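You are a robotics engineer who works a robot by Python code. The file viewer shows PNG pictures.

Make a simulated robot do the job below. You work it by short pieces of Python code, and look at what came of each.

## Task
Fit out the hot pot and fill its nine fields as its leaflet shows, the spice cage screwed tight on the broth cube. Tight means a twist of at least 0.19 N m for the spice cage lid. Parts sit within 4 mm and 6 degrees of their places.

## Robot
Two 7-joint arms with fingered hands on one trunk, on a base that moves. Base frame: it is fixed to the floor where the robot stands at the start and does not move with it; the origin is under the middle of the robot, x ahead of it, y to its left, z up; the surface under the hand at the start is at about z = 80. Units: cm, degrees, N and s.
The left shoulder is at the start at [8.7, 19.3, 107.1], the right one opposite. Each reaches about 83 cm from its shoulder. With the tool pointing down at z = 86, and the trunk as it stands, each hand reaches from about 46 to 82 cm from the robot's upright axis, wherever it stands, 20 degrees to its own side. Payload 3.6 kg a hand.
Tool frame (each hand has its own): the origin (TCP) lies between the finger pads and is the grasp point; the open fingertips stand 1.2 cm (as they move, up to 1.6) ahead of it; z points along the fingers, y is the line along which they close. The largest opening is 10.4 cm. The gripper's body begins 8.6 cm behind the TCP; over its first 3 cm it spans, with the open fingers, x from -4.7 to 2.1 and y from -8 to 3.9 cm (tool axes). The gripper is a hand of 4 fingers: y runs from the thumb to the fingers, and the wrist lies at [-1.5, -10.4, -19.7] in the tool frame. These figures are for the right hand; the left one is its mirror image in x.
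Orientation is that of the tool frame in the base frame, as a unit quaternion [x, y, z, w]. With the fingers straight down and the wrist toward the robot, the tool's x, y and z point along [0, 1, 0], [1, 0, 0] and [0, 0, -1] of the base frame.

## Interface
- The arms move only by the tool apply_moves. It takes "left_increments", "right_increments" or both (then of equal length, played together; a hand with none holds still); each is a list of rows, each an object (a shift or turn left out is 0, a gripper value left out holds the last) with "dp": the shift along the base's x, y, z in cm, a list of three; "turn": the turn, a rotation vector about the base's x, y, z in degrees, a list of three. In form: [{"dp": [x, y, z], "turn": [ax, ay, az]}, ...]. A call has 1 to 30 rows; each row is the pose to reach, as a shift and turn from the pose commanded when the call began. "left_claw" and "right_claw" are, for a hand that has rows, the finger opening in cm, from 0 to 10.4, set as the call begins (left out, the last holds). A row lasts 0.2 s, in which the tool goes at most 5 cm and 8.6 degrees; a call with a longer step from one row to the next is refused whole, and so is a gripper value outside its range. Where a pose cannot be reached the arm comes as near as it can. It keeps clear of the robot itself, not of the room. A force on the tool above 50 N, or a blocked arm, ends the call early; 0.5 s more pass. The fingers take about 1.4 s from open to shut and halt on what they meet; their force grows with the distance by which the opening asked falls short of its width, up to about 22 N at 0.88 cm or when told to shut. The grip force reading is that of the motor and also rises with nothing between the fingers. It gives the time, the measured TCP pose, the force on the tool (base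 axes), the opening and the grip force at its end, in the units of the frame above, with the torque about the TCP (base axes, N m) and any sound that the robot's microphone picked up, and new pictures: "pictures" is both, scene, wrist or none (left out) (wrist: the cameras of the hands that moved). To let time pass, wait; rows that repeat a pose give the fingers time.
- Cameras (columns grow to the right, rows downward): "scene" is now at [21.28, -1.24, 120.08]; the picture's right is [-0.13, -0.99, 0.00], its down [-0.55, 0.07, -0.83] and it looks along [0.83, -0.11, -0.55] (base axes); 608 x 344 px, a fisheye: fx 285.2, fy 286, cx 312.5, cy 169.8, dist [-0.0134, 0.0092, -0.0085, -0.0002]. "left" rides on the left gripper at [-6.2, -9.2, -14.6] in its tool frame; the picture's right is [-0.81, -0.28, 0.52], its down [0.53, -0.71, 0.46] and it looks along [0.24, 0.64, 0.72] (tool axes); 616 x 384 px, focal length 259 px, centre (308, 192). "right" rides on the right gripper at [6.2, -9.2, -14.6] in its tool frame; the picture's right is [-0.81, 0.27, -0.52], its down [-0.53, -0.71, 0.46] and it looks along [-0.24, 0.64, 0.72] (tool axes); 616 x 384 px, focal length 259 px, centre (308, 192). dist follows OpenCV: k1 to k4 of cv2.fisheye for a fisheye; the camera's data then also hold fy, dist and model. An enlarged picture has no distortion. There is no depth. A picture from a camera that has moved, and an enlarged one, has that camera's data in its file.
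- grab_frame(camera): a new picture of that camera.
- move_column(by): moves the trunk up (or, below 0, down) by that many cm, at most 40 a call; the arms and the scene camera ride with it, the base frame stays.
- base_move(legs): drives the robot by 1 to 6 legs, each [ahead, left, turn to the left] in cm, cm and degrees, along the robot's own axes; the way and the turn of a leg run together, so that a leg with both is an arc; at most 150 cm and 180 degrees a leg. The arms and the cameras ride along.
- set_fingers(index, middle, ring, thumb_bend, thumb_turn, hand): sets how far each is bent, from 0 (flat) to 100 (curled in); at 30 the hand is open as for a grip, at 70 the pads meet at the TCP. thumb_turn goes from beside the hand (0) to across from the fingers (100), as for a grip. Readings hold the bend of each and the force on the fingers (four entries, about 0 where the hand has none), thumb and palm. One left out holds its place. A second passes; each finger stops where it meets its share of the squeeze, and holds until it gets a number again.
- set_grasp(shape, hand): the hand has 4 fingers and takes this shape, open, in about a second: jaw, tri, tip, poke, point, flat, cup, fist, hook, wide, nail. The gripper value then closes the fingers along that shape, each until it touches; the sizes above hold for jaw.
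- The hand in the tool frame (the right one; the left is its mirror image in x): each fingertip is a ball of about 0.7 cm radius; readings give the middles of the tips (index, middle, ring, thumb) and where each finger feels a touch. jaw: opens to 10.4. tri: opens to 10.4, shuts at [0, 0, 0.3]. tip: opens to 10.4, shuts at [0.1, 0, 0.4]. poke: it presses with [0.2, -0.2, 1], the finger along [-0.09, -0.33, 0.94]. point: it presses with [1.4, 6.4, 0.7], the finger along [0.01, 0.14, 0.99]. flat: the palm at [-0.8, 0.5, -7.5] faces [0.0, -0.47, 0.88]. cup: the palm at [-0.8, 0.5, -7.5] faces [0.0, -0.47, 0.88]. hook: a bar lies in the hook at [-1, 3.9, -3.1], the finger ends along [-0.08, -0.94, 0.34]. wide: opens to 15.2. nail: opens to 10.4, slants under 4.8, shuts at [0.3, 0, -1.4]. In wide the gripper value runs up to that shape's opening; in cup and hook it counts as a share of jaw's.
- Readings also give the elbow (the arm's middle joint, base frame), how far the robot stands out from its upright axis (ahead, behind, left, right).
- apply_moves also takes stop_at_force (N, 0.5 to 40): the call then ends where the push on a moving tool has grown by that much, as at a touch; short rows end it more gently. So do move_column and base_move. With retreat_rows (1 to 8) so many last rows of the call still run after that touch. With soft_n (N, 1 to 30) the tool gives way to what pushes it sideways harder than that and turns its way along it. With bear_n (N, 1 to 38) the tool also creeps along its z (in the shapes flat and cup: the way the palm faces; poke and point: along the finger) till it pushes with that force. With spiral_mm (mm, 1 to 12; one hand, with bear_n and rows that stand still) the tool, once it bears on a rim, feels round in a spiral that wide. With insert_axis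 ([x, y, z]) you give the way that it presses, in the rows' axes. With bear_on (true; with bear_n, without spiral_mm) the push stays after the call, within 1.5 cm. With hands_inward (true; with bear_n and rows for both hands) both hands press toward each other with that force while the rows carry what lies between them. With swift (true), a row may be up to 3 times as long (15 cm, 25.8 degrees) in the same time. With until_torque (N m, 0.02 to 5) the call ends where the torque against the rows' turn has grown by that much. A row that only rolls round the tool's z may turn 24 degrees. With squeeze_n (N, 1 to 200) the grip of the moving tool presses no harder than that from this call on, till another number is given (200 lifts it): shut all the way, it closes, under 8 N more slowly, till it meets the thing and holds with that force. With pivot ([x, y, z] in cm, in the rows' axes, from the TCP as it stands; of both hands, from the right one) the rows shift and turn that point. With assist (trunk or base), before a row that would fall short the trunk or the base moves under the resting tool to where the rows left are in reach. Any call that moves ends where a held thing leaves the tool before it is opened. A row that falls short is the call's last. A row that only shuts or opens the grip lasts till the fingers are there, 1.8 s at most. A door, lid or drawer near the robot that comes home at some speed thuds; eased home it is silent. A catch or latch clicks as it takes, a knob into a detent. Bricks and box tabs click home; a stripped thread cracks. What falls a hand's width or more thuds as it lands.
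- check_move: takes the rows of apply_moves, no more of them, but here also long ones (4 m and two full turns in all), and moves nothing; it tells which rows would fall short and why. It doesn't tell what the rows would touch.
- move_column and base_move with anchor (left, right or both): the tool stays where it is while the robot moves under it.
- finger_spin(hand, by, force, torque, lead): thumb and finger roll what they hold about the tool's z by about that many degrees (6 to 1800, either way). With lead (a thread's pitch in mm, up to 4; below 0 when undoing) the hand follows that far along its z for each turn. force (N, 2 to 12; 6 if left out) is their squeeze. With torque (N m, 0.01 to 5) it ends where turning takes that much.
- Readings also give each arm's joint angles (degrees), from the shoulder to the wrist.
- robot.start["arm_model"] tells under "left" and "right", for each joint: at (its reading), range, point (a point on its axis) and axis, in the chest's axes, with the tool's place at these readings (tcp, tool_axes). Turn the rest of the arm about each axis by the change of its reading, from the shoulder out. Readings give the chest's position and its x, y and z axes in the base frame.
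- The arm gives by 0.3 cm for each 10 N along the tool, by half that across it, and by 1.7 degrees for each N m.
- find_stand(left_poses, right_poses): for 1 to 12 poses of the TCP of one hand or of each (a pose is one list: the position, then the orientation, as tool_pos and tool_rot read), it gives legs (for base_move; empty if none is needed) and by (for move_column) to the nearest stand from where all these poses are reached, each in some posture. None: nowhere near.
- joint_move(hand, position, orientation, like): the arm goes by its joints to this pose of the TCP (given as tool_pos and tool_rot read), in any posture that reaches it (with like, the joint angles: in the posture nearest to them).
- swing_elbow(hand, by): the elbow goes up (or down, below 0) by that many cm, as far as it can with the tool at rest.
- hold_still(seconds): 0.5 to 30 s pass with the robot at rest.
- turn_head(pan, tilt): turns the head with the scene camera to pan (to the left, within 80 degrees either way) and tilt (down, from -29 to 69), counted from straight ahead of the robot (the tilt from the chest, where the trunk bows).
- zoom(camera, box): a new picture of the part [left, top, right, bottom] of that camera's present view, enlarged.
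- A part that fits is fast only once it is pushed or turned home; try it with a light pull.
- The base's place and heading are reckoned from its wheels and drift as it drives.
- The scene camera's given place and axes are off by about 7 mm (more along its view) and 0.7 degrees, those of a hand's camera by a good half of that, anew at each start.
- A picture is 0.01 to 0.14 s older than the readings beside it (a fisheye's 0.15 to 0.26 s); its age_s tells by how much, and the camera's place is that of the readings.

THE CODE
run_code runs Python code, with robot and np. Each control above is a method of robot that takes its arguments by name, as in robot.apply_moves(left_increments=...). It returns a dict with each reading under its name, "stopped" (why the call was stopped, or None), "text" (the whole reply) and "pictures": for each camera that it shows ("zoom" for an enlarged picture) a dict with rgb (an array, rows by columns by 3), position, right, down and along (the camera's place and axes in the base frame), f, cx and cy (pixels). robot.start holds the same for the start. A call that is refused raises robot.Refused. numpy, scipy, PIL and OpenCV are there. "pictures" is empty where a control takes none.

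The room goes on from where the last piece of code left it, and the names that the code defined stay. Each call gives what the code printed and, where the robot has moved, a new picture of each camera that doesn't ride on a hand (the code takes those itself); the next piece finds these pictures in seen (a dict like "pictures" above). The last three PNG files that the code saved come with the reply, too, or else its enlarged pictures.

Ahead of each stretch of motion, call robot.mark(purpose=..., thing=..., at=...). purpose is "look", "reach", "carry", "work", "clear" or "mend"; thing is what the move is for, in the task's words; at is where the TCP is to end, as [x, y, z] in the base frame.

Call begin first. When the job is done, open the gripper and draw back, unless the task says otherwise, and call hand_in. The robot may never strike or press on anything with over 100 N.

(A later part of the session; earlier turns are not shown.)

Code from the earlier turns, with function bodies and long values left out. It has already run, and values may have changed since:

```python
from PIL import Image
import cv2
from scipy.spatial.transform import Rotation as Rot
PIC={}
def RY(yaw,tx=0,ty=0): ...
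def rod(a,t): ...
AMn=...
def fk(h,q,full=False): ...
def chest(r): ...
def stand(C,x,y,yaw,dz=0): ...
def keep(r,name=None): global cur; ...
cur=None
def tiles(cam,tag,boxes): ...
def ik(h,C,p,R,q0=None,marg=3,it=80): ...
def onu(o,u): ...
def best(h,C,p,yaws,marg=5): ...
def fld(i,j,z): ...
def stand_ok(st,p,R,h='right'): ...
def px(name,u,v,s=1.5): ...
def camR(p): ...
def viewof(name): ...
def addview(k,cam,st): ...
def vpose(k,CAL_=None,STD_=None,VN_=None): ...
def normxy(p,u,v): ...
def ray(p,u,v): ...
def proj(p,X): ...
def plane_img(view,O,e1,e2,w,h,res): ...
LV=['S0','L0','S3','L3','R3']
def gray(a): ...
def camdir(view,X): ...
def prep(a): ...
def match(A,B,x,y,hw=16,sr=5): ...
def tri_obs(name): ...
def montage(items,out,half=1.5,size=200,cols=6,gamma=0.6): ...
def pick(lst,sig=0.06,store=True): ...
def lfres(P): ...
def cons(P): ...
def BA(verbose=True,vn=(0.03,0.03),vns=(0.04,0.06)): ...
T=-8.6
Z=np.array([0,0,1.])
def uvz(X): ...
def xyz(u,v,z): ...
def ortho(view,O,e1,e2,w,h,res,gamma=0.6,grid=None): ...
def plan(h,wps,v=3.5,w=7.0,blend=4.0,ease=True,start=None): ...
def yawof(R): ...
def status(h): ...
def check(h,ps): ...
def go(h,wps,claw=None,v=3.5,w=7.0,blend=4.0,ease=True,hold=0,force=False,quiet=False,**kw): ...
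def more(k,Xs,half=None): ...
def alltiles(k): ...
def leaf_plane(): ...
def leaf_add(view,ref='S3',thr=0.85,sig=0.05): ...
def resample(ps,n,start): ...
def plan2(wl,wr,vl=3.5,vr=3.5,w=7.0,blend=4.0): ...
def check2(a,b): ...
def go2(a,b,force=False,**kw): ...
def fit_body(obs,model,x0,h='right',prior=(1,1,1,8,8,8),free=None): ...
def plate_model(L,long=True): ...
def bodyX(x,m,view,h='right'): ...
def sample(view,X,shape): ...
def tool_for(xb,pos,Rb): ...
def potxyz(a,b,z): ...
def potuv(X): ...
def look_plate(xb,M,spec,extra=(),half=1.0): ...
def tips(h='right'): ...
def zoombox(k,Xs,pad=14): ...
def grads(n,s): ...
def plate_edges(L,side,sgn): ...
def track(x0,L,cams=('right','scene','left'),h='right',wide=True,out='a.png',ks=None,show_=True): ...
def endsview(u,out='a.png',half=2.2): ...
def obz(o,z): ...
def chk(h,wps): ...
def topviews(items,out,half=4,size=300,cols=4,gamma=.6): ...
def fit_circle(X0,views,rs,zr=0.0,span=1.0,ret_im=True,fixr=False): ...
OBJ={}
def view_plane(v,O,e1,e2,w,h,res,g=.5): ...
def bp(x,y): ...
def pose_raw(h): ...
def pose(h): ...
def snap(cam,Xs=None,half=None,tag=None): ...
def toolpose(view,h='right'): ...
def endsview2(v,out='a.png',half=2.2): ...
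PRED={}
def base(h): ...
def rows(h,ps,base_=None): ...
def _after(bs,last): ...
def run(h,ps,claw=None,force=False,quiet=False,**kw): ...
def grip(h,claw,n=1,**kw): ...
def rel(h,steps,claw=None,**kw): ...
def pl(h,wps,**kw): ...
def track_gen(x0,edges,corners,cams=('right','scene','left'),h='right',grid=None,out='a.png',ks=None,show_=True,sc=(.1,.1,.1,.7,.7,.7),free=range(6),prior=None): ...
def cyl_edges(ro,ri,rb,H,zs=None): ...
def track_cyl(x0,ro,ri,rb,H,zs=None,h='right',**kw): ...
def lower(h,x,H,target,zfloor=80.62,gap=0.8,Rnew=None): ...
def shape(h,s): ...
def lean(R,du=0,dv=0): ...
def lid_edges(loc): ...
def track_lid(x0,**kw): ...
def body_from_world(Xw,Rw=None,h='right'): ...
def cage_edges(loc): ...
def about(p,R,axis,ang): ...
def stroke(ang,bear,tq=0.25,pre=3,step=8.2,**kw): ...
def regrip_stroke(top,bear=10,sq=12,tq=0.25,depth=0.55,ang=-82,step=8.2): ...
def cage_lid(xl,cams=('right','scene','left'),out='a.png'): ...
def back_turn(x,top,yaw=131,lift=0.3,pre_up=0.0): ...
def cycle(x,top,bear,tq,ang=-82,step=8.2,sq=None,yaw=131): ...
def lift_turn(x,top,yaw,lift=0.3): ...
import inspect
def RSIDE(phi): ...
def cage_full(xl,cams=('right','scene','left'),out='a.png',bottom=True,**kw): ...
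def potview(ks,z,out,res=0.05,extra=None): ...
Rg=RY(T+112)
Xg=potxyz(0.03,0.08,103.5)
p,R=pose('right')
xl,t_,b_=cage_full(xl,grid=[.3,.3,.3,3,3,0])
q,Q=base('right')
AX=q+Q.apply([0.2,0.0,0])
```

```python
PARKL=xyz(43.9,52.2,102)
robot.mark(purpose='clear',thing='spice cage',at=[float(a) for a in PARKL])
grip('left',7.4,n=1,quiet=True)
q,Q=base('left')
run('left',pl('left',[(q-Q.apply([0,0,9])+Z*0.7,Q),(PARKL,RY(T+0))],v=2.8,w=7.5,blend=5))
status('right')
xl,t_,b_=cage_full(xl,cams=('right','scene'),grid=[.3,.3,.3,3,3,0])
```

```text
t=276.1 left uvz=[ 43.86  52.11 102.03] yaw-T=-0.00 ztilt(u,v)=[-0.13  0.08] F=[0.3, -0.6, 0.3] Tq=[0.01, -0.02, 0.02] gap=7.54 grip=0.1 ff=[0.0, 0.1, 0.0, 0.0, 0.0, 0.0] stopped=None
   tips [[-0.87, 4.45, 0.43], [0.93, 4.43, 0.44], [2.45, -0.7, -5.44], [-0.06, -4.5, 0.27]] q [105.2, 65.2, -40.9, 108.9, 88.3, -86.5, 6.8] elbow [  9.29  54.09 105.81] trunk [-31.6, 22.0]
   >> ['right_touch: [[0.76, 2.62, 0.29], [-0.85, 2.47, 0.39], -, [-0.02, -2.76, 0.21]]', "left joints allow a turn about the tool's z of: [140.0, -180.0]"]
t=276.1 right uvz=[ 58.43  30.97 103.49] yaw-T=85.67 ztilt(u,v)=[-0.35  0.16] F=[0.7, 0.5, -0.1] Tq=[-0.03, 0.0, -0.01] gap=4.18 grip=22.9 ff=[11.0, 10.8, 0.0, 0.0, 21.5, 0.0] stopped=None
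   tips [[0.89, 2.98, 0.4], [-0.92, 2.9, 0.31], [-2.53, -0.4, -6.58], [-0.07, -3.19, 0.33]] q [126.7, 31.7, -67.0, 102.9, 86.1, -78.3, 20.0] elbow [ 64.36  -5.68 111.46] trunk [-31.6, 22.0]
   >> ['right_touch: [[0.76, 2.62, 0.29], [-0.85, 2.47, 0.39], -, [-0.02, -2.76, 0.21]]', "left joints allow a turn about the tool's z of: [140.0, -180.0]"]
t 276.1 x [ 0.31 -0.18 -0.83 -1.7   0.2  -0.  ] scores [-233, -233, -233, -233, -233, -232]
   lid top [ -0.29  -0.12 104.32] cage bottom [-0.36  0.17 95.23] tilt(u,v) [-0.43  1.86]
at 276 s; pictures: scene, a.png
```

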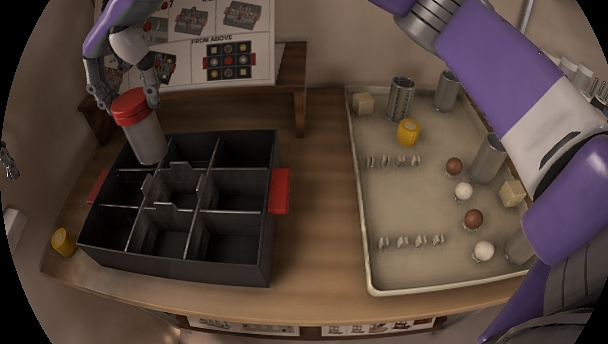

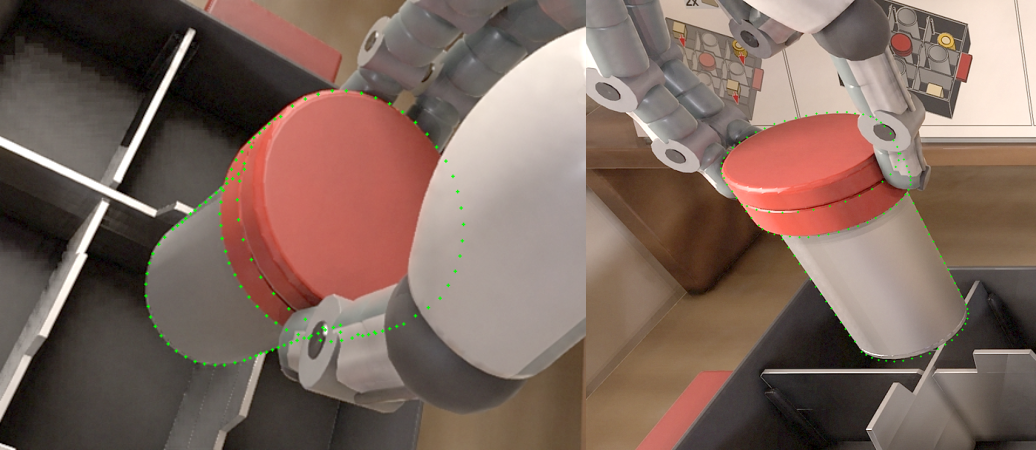

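```python
tp,tR=tool_for(xl,potxyz(0,0,89.72+0.9),RY(T+62))
robot.mark(purpose='carry',thing='spice cage',at=[float(a) for a in tp-Z*0.9])
run('right',pl('right',[(tp+Z*9,Rot.from_euler('z',8,degrees=True)*tR),(tp+Z*4,tR),(tp,tR)],v=2.0,w=6,blend=3),squeeze_n=13)
xl,t_,b_=cage_lid(xl)
```

```text
t=278.4 right uvz=[58.78 31.11 89.7 ] yaw-T=61.88 ztilt(u,v)=[-0.55 -1.69] F=[-0.3, -0.8, -0.1] Tq=[0.02, -0.04, 0.03] gap=4.47 grip=12.9 ff=[7.4, 5.6, 0.0, 0.0, 12.8, 0.0] stopped=None
   tips [[0.96, 2.99, 0.34], [-0.9, 2.93, 0.45], [-2.53, -0.4, -6.58], [0.06, -3.23, 0.29]] q [116.3, 32.0, -79.7, 113.2, 59.0, -76.7, 53.1] elbow [ 64.19  -5.52 105.74] trunk [-31.6, 22.0]
   >> ['right_touch: [[0.88, 2.68, 0.25], [-0.77, 2.44, 0.57], -, [-0.06, -2.82, 0.28]]', "right joints allow a turn about the tool's z of: [160.0, -190.0]"]
t 278.4 x [ 0.27 -0.33 -0.96  0.05  4.64 -0.  ] scores [-231, -231, -230, -230, -230, -230]
   lid top [-0.01  0.04 90.67] cage bottom [-0.78  0.11 81.3 ] tilt(u,v) [-4.66  0.44]
at 279 s; pictures: scene, a.png
```

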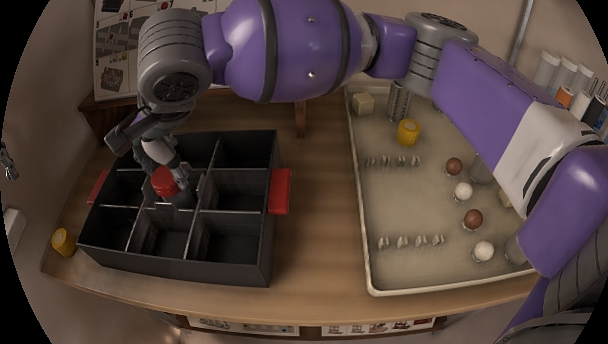

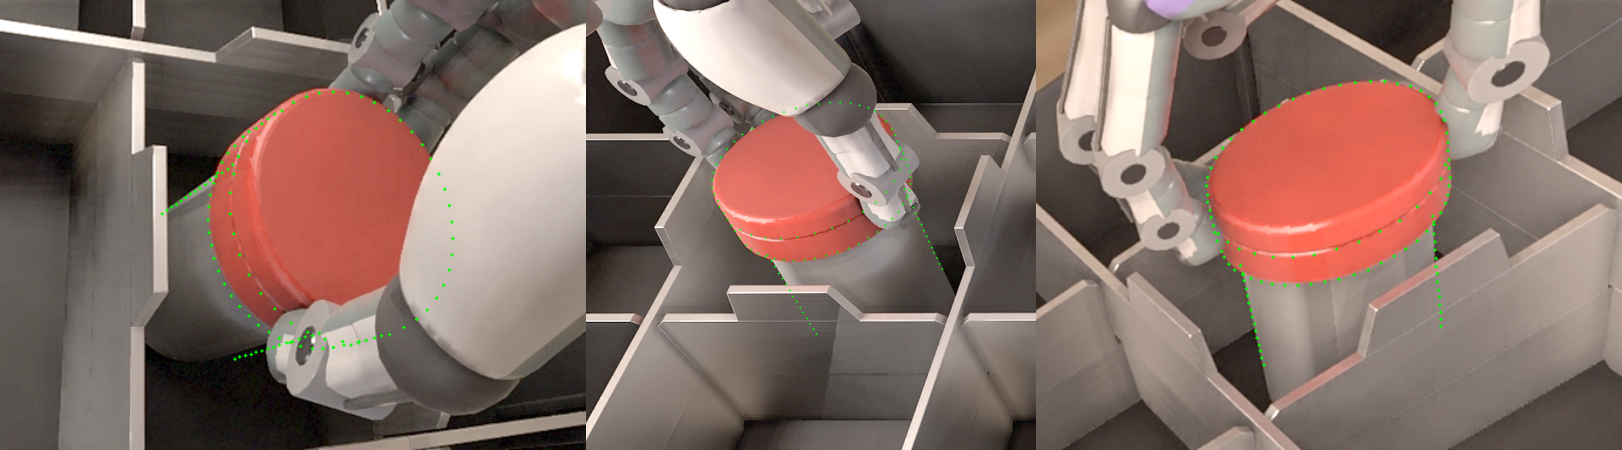

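```python
def goto_body(h,x,pos,yaw=None,n=3,**kw):
    p,R=pose(h);Rb=R*Rot.from_rotvec(x[3:],degrees=True)
    tp,tR=tool_for(x,pos,RY(yawof(Rb) if yaw is None else yaw));q,Q=base(h)
    dR=(tR*R.inv()).as_rotvec();return run(h,[(q+(tp-p)*s,Rot.from_rotvec(dR*s)*Q) for s in np.arange(1,n+1)/n],**kw)
goto_body('right',xl,potxyz(0,0,89.72+0.35))
xl,t_,b_=cage_lid(xl)
```

```text
t=279.9 right uvz=[58.7  30.8  89.07] yaw-T=61.86 ztilt(u,v)=[ 4.11 -2.04] F=[-0.6, 0.5, 0.1] Tq=[0.03, -0.01, 0.03] gap=4.43 grip=12.8 ff=[7.0, 5.8, 0.1, 0.0, 12.4, 0.0] stopped=None
   tips [[0.84, 3.19, 0.4], [-0.9, 2.93, 0.45], [-2.53, -0.4, -6.58], [0.09, -3.27, 0.27]] q [116.4, 31.3, -81.7, 115.5, 53.7, -78.6, 55.0] elbow [ 63.84  -5.41 105.63] trunk [-31.6, 22.0]
   >> ['right_touch: [[0.82, 2.82, 0.32], [-0.83, 2.48, 0.43], -, [0.13, -2.84, 0.37]]', "right joints allow a turn about the tool's z of: [150.0, -200.0]"]
t 279.9 x [ 0.33 -0.13 -1.02 -0.49  4.19 -0.  ] scores [-228, -228, -228, -228, -228, -228]
   lid top [-0.14 -0.06 90.05] cage bottom [-0.03  0.   80.66] tilt(u,v) [0.65 0.37]
at 280 s; pictures: scene, a.png
```

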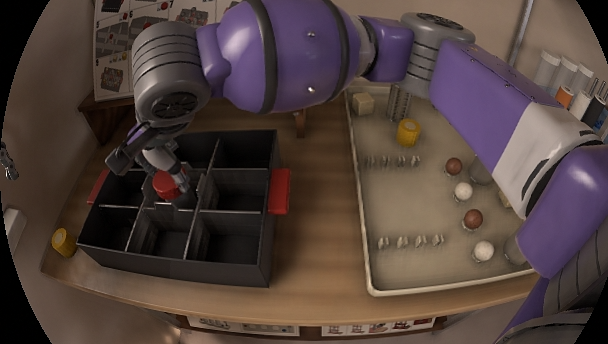

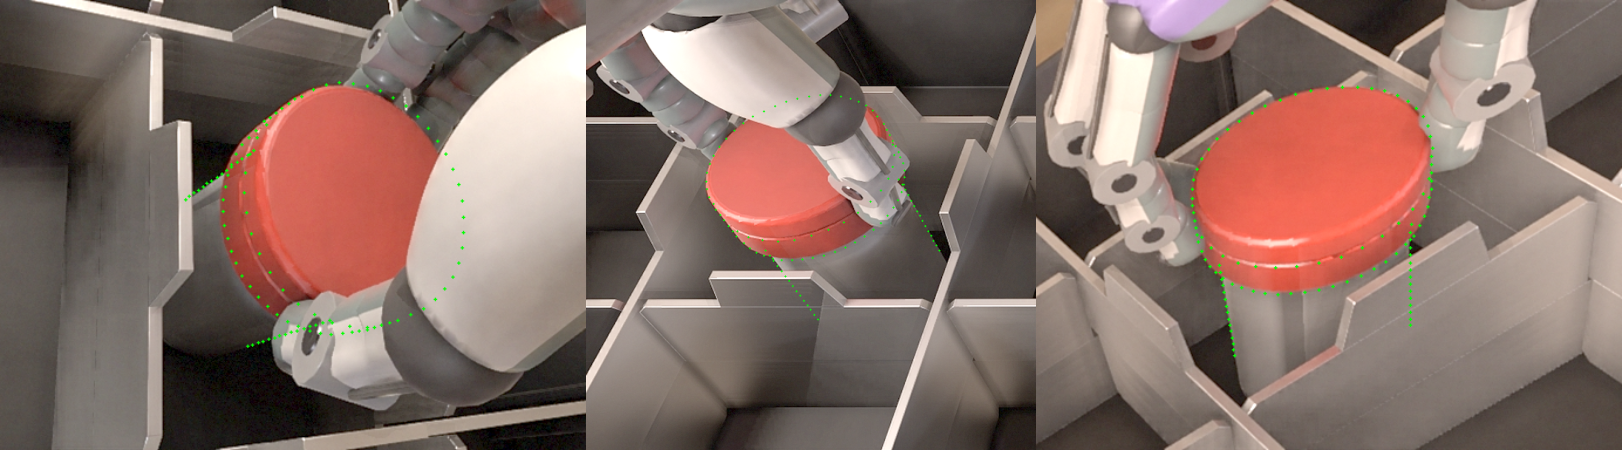

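```python
rel('right',[(0.05,0.02,-0.15),(0.08,0.03,-0.3),(0.08,0.03,-0.42),(0.08,0.03,-0.54)],stop_at_force=2.5)
robot.mark(purpose='clear',thing='spice cage',at=[float(a) for a in potxyz(0,0,96)])
grip('right',5.9,n=1)
xl,t_,b_=cage_lid(body_from_world(potxyz(0,0,89.72)))
```

```text
t=281.4 right uvz=[58.9  30.86 88.98] yaw-T=61.81 ztilt(u,v)=[ 4.08 -1.96] F=[0.4, 0.0, 0.7] Tq=[0.0, 0.01, -0.04] gap=4.57 grip=13.0 ff=[7.4, 6.2, 0.1, 0.0, 12.8, 0.0] stopped=stopped in row 4 (right hand): the force on the tool changed by as much as was asked; the commanded pose now lies on the row's line, as far along as the tool got
   tips [[0.93, 3.09, 0.44], [-0.96, 2.87, 0.41], [-2.53, -0.4, -6.58], [0.02, -3.16, 0.34]] q [116.1, 31.3, -81.7, 115.1, 53.5, -78.3, 54.7] elbow [ 64.09  -5.04 105.47] trunk [-31.7, 21.9]
   >> ['right_touch: [[0.87, 2.63, 0.24], [-0.79, 2.4, 0.45], -, [0.0, -2.7, 0.13]]', "right joints allow a turn about the tool's z of: [150.0, -200.0]", "stopped in row 4 (right hand): the force on the tool changed by as much as was asked; the commanded pose now lies on the row's line, as far along as the tool got"]
t=282.9 right uvz=[58.89 30.87 88.97] yaw-T=61.82 ztilt(u,v)=[ 4.09 -1.95] F=[0.1, -0.1, 1.0] Tq=[0.01, 0.0, -0.02] gap=5.83 grip=0.1 ff=[0.1, 0.0, 0.1, 0.0, 0.0, 0.0] stopped=None
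   tips [[0.86, 3.72, 0.31], [-0.9, 3.64, 0.43], [-2.43, -0.71, -5.63], [-0.03, -3.86, 0.24]] q [116.1, 31.3, -81.7, 115.1, 53.5, -78.3, 54.7] elbow [ 64.09  -5.04 105.47] trunk [-31.7, 21.9]
   >> ['left_mean force: [-0.03, 0.15, 0.08]', 'right_mean force: [0.16, -0.02, 0.38]', "right joints allow a turn about the tool's z of: [150.0, -200.0]"]
t 282.9 x [ 0.12 -0.13 -0.87  0.31  4.9  -0.01] scores [-246, -246, -246, -246, -246, -245]
   lid top [ 0.25 -0.1  89.83] cage bottom [ 0.19 -0.09 80.43] tilt(u,v) [-0.37  0.08]
at 283 s; pictures: scene, a.png
```

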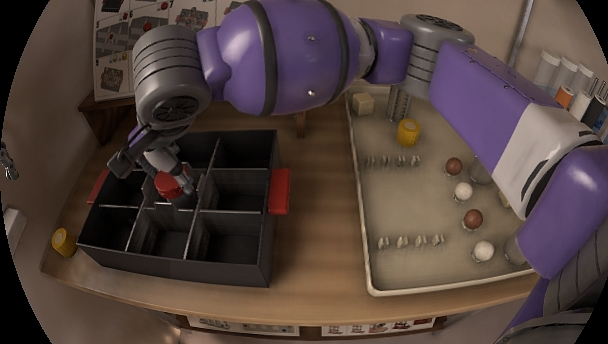

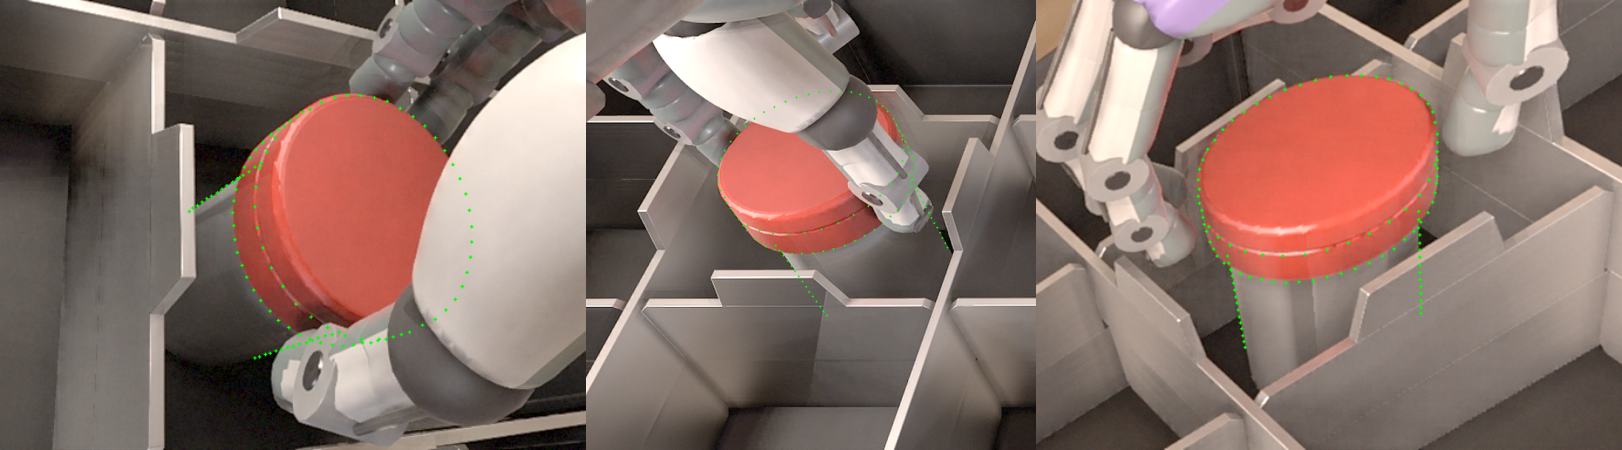

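```python
EA=potxyz(1,0,0)-potxyz(0,0,0);EB=potxyz(0,1,0)-potxyz(0,0,0)
def pot_offset(k,res=0.025,ret=False):
    "apparent shift (a,b) of the dividers' top faces (z=87.2) in view k, per divider"
    im,ok=plane_img(k,potxyz(-13,-16,87.2),EA,EB,26,32,res);g=np.log(im.astype(np.float32)+10).mean(2)
    g[~ok]=np.nan
    A=-13+(np.arange(g.shape[1])+.5)*res;B=-16+(np.arange(g.shape[0])+.5)*res;out={}
    def ridge(prof,X,c):
        w=int(round(.15/res));best=None
        d=np.gradient(cv2.GaussianBlur(prof.reshape(-1,1),(0,0),1.2).ravel())
        idx=np.where(abs(X-c)<.45)[0];s=np.minimum(d[idx-w],-d[idx+w])+.3*(d[idx-w]-d[idx+w])
        if np.isnan(s).any(): return None
        i=np.argmax(s);return (round(X[idx[i]]-c,2),round(float(s[i]),3))
    for a in(-4,4):
        for lo,hi in((-13,-6),(6,13)): out[f'a{a:+d}_{lo}']=ridge(np.nanmedian(g[(B>lo)&(B<hi)],0),A,a)
    for b in(-5,5):
        for lo,hi in((-10.5,-5),(5,10.5)): out[f'b{b:+d}_{lo}']=ridge(np.nanmedian(g[:,(A>lo)&(A<hi)],1),B,b)
    return out
import warnings;warnings.filterwarnings('ignore')
grid_=[potxyz(a,b,88) for a in(-8,0,8) for b in(-10,0,10)]
ks={c:snap(c,grid_) for c in('right','scene','left')}
for c,k in ks.items():
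    print(k,pot_offset(k))
    for z in(89.72,):
        x,ims,s=fit_circle(np.r_[uvz(potxyz(0.2,-0.1,0))[:2],z-0.03],[k],[2.73],span=.3,fixr=True);print('   lid',potuv(xyz(*x[:3])),s, 'cam',potuv(vpose(k)[0]))
potview(list(ks.values()),87.2,'b.png',res=0.06)
```

```text
R238 {'a-4_-13': (np.float64(-0.01), 0.253), 'a-4_6': (np.float64(-0.01), 0.712), 'a+4_-13': (np.float64(0.06), 0.452), 'a+4_6': (np.float64(0.09), 0.586), 'b-5_-10.5': (np.float64(0.01), 0.483), 'b-5_5': (np.float64(-0.01), 0.829), 'b+5_-10.5': (np.float64(0.06), 0.415), 'b+5_5': (np.float64(0.04), 0.044)}
   lid [ 0.22 -0.06 89.69] -47 cam [-10.14  -4.73 102.83]
S239 {'a-4_-13': (np.float64(0.04), 0.472), 'a-4_6': (np.float64(0.01), 0.871), 'a+4_-13': (np.float64(0.04), 0.434), 'a+4_6': (np.float64(0.01), 0.13), 'b-5_-10.5': (np.float64(0.06), 0.481), 'b-5_5': (np.float64(0.04), 0.548), 'b+5_-10.5': (np.float64(0.06), 0.517), 'b+5_5': (np.float64(-0.39), 0.0)}
   lid [ 0.17 -0.12 89.69] -46 cam [-25.14 -21.9  119.31]
L240 {'a-4_-13': (np.float64(0.09), 0.267), 'a-4_6': (np.float64(0.11), 0.323), 'a+4_-13': (np.float64(0.11), 0.304), 'a+4_6': (np.float64(0.14), 0.332), 'b-5_-10.5': (np.float64(-0.19), 0.184), 'b-5_5': (np.float64(-0.24), 0.205), 'b+5_-10.5': (np.float64(-0.19), 0.324), 'b+5_5': (np.float64(-0.24), 0.337)}
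   lid [ 0.29 -0.13 89.69] -71 cam [-24.16  14.67 117.04]
at 283 s; pictures: b.png
```

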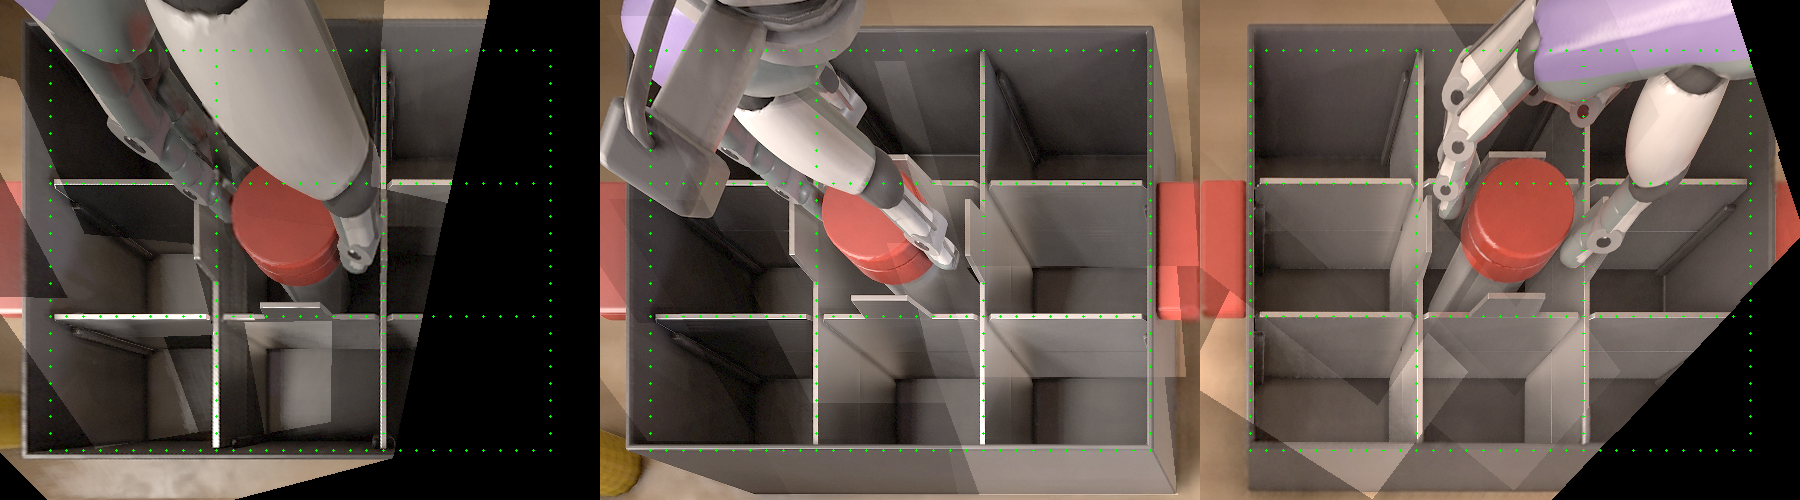

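```python
print(OBJ)
print(robot.check_move(right_increments=[{'dp':[0,0,3]}])['text'])
q,Q=base('right')
CUPS={'cup3':(66.42,-24.33),'cup4':(48.95,-25.6),'cupP':(84.57,-9.93),'cup2':(89.34,-23.42)}
for n,(u,v) in CUPS.items():
    for yaw in(0,20,40,60,80):
        R=RY(T+yaw)
        print(n,yaw,chk('right',[(q+Z*8,Q),(xyz(68,2,99),RY(T+60)),(xyz(u,v,100),R),(xyz(u,v,89.2),R)])[:160])
for ab in((8,0),(-8,0),(0,10),(0,-10),(8,10),(-8,-10),(8,-10),(-8,10)):
    for yaw in(45,60,90,120):
        R=RY(T+yaw)
        print(ab,yaw,chk('right',[(q+Z*10,Q),(potxyz(*ab,100),R),(potxyz(*ab,89.2 if 0 in ab else 83.5),R)])[:160])
```

```text
{'cup1': array([63.89, -2.52, 88.59,  2.38,  2.  ]), 'cage': array([63.89, -2.52, 88.59,  2.38,  2.  ]), 'cup2': array([ 89.34, -23.42,  89.8 ,   2.34,   2.34]), 'cup3': array([ 66.42, -24.33,  89.72,   2.76,   2.34]), 'cup4': array([ 48.95, -25.6 ,  89.8 ,   2.7 ,   2.4 ]), 'corn1': array([ 76.37, -10.19,  84.58,   2.19,   1.19]), 'corn2': array([48.15, 56.83, 84.17,  2.21,  1.18]), 'lid': array([ 77.15, -24.11,  82.67,   2.64]), 'cupP': array([84.57, -9.93, 89.8 ,  2.35,  2.35])}
every row is in reach
right fingertips at the last pose, as now bent (base frame): [[64.4, 25.2, 91.4], [65.8, 24.1, 91.5], [64.1, 19.9, 97.7], [60.6, 18.7, 91.6]]
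cup3 0 every row is in reach
cup3 20 every row is in reach
cup3 40 every row is in reach
cup3 60 every row is in reach
cup3 80 every row is in reach
cup4 0 right hand would fall short: row 3, 4 (row 3: joint 4 at its end (1 is at the shoulder); short by 21.4 cm and 38.0 degrees; the last pose is in reach with the t
cup4 20 right hand would fall short: row 3, 4 (row 3: joint 4 at its end (1 is at the shoulder); short by 18.0 cm and 21.0 degrees; the last pose is in reach with the t
cup4 40 right hand would fall short: row 4 (row 4: joint 1, 2, 6 at its end (1 is at the shoulder); short by 8.6 cm and 0.0 degrees; another posture of the arm reaches 
cup4 60 right hand would fall short: row 4 (row 4: joint 2, 6 at its end (1 is at the shoulder); short by 7.3 cm and 0.0 degrees; another posture of the arm reaches the
cup4 80 right hand would fall short: row 4 (row 4: joint 2, 6 at its end (1 is at the shoulder); short by 4.6 cm and 0.0 degrees; another posture of the arm reaches the
cupP 0 every row is in reach
cupP 20 every row is in reach
cupP 40 every row is in reach
cupP 60 every row is in reach
cupP 80 every row is in reach
cup2 0 every row is in reach
cup2 20 every row is in reach
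cup2 40 every row is in reach
cup2 60 every row is in reach
cup2 80 right hand would fall short: row 3, 4 (row 3: the arm is stretched; short by 1.8 cm and 1.0 degrees; no clear posture reaches the last pose from here; it does w
(8, 0) 45 every row is in reach
(8, 0) 60 every row is in reach
(8, 0) 90 every row is in reach
(8, 0) 120 every row is in reach
(-8, 0) 45 every row is in reach
(-8, 0) 60 every row is in reach
(-8, 0) 90 every row is in reach
(-8, 0) 120 every row is in reach
(0, 10) 45 every row is in reach
(0, 10) 60 every row is in reach
(0, 10) 90 every row is in reach
(0, 10) 120 every row is in reach
(0, -10) 45 every row is in reach
(0, -10) 60 every row is in reach
(0, -10) 90 every row is in reach
(0, -10) 120 every row is in reach
(8, 10) 45 every row is in reach
(8, 10) 60 every row is in reach
(8, 10) 90 every row is in reach
(8, 10) 120 every row is in reach
(-8, -10) 45 every row is in reach
(-8, -10) 60 every row is in reach
(-8, -10) 90 every row is in reach
(-8, -10) 120 every row is in reach
(8, -10) 45 every row is in reach
(8, -10) 60 every row is in reach
(8, -10) 90 every row is in reach
(8, -10) 120 every row is in reach
(-8, 10) 45 every row is in reach
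(-8, 10) 60 every row is in reach
(-8, 10) 90 every row is in reach
(-8, 10) 120 every row is in reach
at 283 s; pictures: scene
```

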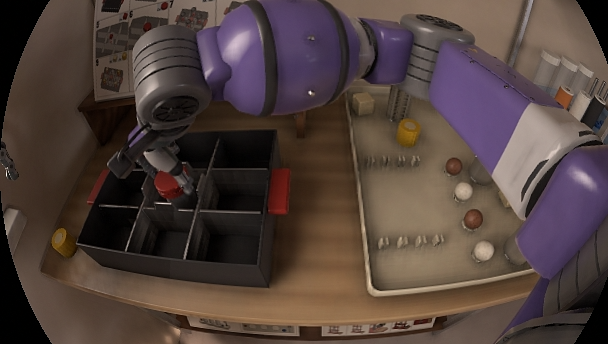

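```python
for yaw in(20,60,100,120):
    R=RY(T+yaw)
    print(yaw,robot.check_move(right_increments=rows('right',[(q+Z*8,Q),(xyz(68,2,99),RY(T+60)),(xyz(48.95,-25.6,100),R),(xyz(48.95,-25.6,89.2),R)]))['text'].split('\n')[0])
print(AMn['right']['rg'])
print([ (k,v) for k,v in cur.items() if 'chest' in k or 'robot' in k or 'trunk' in k])
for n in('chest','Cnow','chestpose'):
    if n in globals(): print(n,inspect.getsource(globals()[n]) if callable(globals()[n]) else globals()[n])
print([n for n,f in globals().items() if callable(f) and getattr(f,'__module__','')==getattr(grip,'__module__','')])
```

```text
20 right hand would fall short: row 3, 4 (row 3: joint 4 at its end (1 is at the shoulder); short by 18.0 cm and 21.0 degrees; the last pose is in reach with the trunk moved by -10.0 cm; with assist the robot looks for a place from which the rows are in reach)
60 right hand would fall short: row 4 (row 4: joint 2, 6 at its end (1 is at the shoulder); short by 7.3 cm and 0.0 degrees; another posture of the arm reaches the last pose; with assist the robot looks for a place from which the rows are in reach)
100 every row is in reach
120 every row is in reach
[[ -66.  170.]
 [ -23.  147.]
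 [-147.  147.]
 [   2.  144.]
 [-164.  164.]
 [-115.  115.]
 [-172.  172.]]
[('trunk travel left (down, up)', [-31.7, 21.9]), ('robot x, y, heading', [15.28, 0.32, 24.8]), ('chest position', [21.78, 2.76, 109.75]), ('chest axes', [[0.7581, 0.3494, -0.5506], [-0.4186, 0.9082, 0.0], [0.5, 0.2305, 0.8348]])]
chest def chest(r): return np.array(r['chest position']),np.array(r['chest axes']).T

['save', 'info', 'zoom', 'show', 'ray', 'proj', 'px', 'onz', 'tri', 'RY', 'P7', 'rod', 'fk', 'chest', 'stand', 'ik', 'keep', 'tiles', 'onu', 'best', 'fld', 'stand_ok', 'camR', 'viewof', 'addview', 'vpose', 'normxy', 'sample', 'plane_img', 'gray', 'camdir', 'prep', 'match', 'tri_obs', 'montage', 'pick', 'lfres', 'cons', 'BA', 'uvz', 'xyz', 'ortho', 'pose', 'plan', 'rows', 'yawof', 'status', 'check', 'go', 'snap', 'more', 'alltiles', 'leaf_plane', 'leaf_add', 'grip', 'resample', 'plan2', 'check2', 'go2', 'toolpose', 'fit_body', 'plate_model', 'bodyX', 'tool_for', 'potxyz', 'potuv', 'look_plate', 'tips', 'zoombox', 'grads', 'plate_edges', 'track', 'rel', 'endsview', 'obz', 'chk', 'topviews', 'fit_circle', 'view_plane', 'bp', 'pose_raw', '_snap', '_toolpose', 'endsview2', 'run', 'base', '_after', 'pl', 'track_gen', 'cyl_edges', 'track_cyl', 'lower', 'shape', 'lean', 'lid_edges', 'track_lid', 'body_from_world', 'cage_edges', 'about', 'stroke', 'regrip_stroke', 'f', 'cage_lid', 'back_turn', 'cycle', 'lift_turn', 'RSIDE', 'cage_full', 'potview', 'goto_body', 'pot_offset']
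at 283 s; pictures: scene
```

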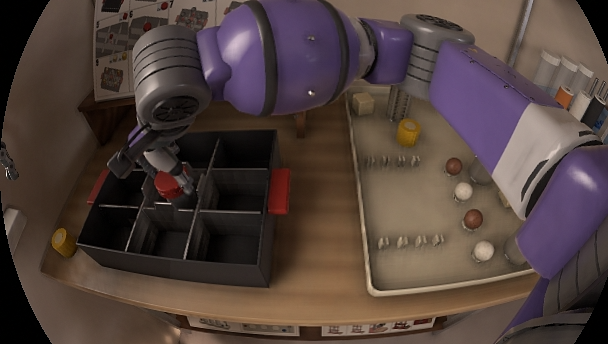

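```python
for n,(u,v,z),yaws in(('b1',(66.7,-17.5,82.8),(30,60,90,110)),('w1',(61.5,-17.5,82.8),(30,60,90,110)),('b2',(56.5,-17.5,82.8),(60,75,90,110)),('w2',(51,-17.5,82.8),(60,75,90,110,125)),('tofu2',(60,-28.7,83.5),(2,92)),('tofu1',(86.2,-1.9,83.5),(16,106)),('corn1',(76.4,-10.2,83.5),(30,60,90))):
    for yaw in yaws:
        R=RY(T+yaw)
        print(n,yaw,chk('right',[(q+Z*8,Q),(xyz(66,2,97),RY(T+80)),(xyz(u,v,93),R),(xyz(u,v,z),R)])[:230])
for u in(56,59,62,65):
  for yaw in(70,90,110):
    print('via',u,yaw,check('right',pl('right',[(q+Z*9,Q),(xyz(u,8,99),RY(T+yaw)),(xyz(u,-8,99),RY(T+yaw)),(xyz(u-3,-24,99),RY(T+yaw))],v=4.5,w=8))[1].split('\n')[0][:130])
```

```text
b1 30 every row is in reach
b1 60 every row is in reach
b1 90 every row is in reach
b1 110 every row is in reach
w1 30 every row is in reach
w1 60 every row is in reach
w1 90 every row is in reach
w1 110 every row is in reach
b2 60 every row is in reach
b2 75 every row is in reach
b2 90 every row is in reach
b2 110 every row is in reach
w2 60 right hand would fall short: row 3, 4 (row 3: joint 4 at its end (1 is at the shoulder); short by 8.4 cm and 7.0 degrees; the last pose is in reach with the trunk moved by 5.0 cm; with assist the robot looks for a place from which
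w2 75 every row is in reach
w2 90 every row is in reach
w2 110 every row is in reach
w2 125 every row is in reach
tofu2 2 every row is in reach
tofu2 92 every row is in reach
tofu1 16 every row is in reach
tofu1 106 every row is in reach
corn1 30 every row is in reach
corn1 60 every row is in reach
corn1 90 every row is in reach
via 56 70 right hand would fall short: row 8, 9, 10, 11, 12, 13, 14 (row 8: joint 4 at its end (1 is at the shoulder); short by 1.8 cm and 0
via 56 90 every row is in reach
via 56 110 every row is in reach
via 59 70 every row is in reach
via 59 90 every row is in reach
via 59 110 every row is in reach
via 62 70 every row is in reach
via 62 90 every row is in reach
via 62 110 every row is in reach
via 65 70 every row is in reach
via 65 90 every row is in reach
via 65 110 every row is in reach
at 283 s; pictures: scene
```

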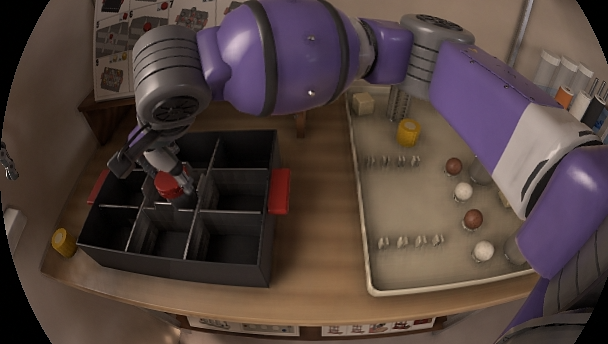

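```python
ims=[]
for k in('S0','S1','S3','R0'):
    a=PIC[k]['rgb'];a=(255*(a/255.)**.7).astype(np.uint8).copy()
    for X in([24,-44,107],[36,-45,107],[52,-41,109],[64,-40,109]):
        u,v=proj(PIC[k],xyz(*X)[None])[0]
        if abs(u)<2000 and abs(v)<2000: cv2.circle(a,(int(u),int(v)),3,(0,255,0),-1)
    ims.append(cv2.resize(a,(800,460)))
Image.fromarray(np.vstack([np.hstack(ims[:2]),np.hstack(ims[2:])])).save('a.png')
print(LV if len(str(LV))<500 else len(LV))
import os;print(sorted(f for f in os.listdir('.') if f.endswith('.png')))
```

```text
['S0', 'L0', 'S3', 'L3', 'R3']
['a.png', 'b.png', 'c.png']
at 283 s; pictures: a.png
```

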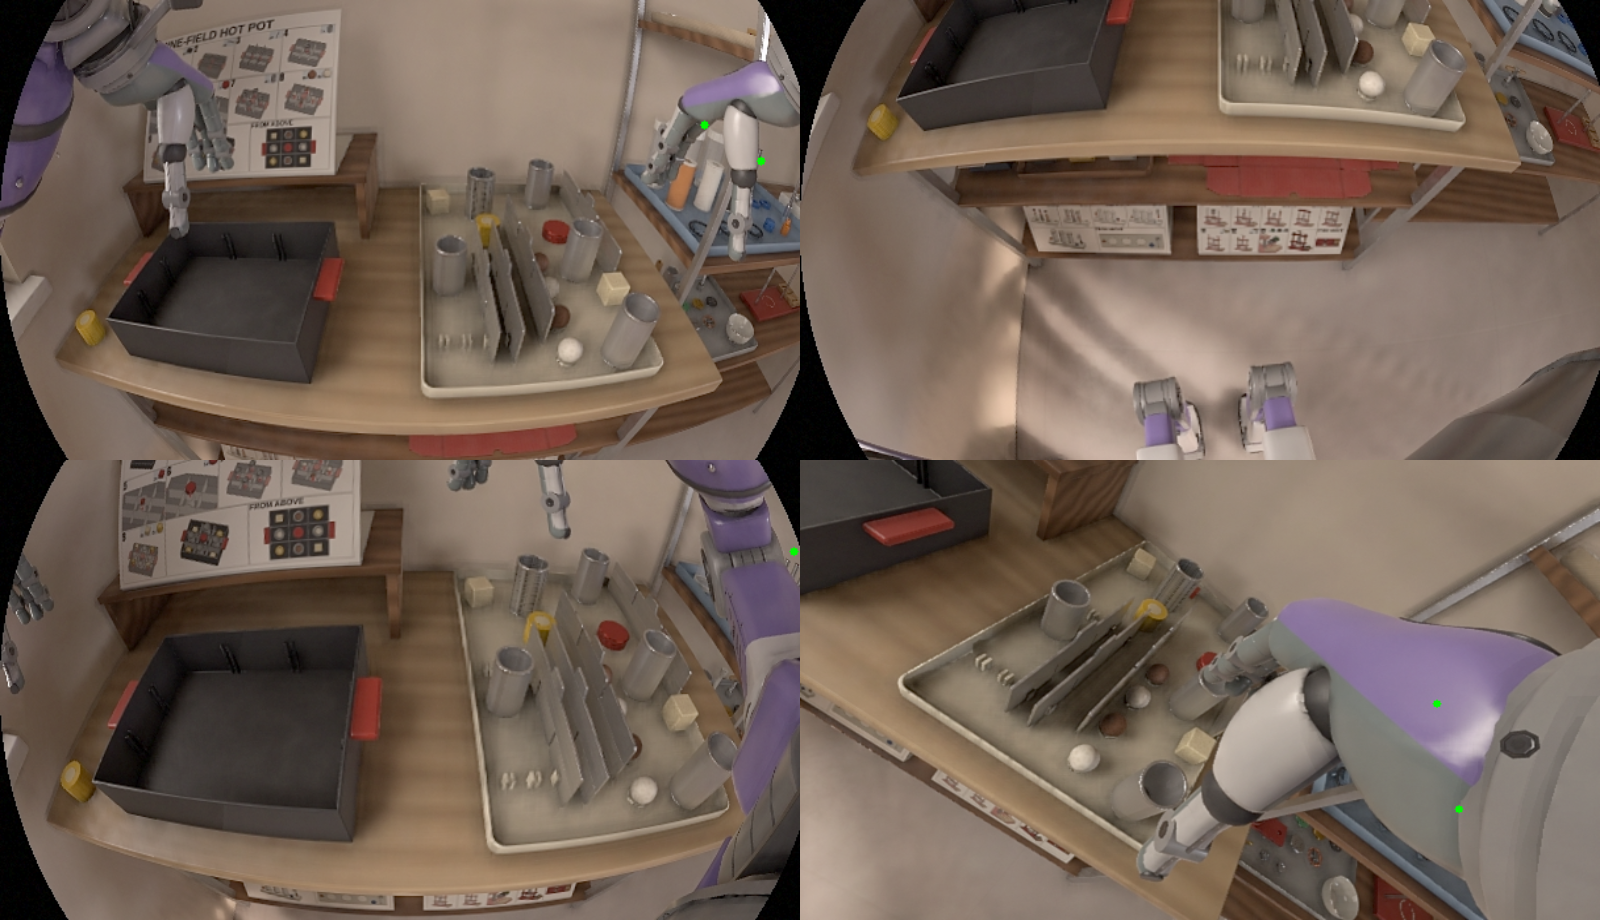

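```python
def tcp_for(u,v,z,R,off=(0,-0.1,0)): return xyz(u,v,z)-R.apply(off)
q,Q=base('right');Rc=RY(T+62);u,v=CUPS['cup3'];X=tcp_for(u,v,89.2,Rc)
robot.mark(purpose='reach',thing='cup',at=[float(a) for a in X])
ps=pl('right',[(q+Z*5.5,Q),(xyz(62,16,96.5),RY(T+72)),(xyz(64.5,-4,96.5),RY(T+72)),(X+Z*6.5+xyz(-.3,2,0),Rc),(X+Z*4,Rc)],v=4.0,w=7,blend=5)
print(len(ps),[np.round(uvz(p_[0]),1).tolist() for p_ in ps[:4]])
run('right',ps)
def cupfit(u,v,cams=('right','scene'),z=89.8,span=.6,out='a.png'):
    ks=[snap(c,[xyz(u+a,v+b,z) for a in(-2,2) for b in(-2,2)]) for c in cams];ims=[];res=[]
    for k in ks:
        x,im,s=fit_circle((u,v,z),[k],[2.72,2.36],span=span,fixr=True);ims+=im;res.append(x[:2]);print(k,x[:2],potuv(xyz(*x[:3])),s)
    Image.fromarray(np.hstack(ims)).save(out);return res
r_=cupfit(u,v)
O_,a_,b_=leaf_plane();ims=[]
pts=[O_+a_*i+b_*j for i in np.arange(4,48,6) for j in np.arange(4,34,6)]
kS=snap('scene',pts);kL=snap('left',pts)
Image.fromarray(ortho(kL,O_,a_,b_,48,34,0.03,.8)).save('b.png');Image.fromarray(ortho(kS,O_,a_,b_,48,34,0.03,.8)).save('c.png')
```

```text
17 [[58.9, 30.9, 91.0], [59.2, 29.6, 94.4], [60.0, 25.8, 95.2], [60.8, 22.0, 95.7]]
t=286.8 right uvz=[ 66.52 -24.2   92.98] yaw-T=61.95 ztilt(u,v)=[ 0.14 -0.41] F=[-0.3, 0.2, -0.4] Tq=[0.02, 0.01, 0.02] gap=5.85 grip=0.1 ff=[0.0, 0.0, 0.0, 0.0, 0.0, 0.0] stopped=None
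   tips [[0.86, 3.72, 0.31], [-0.9, 3.64, 0.43], [-2.43, -0.71, -5.63], [-0.03, -3.86, 0.24]] q [120.1, 125.5, -80.7, 110.6, 120.0, -68.9, -47.0] elbow [ 34.79 -40.57 110.03] trunk [-31.7, 21.9]
   >> ["right joints allow a turn about the tool's z of: [240.0, -80.0]"]
R241 [ 66.28 -24.5 ] [  7.97 -55.42  89.8 ] -121
S242 [ 66.43 -24.36] [  8.12 -55.29  89.8 ] -135
at 287 s; pictures: scene, a.png, b.png, c.png
```

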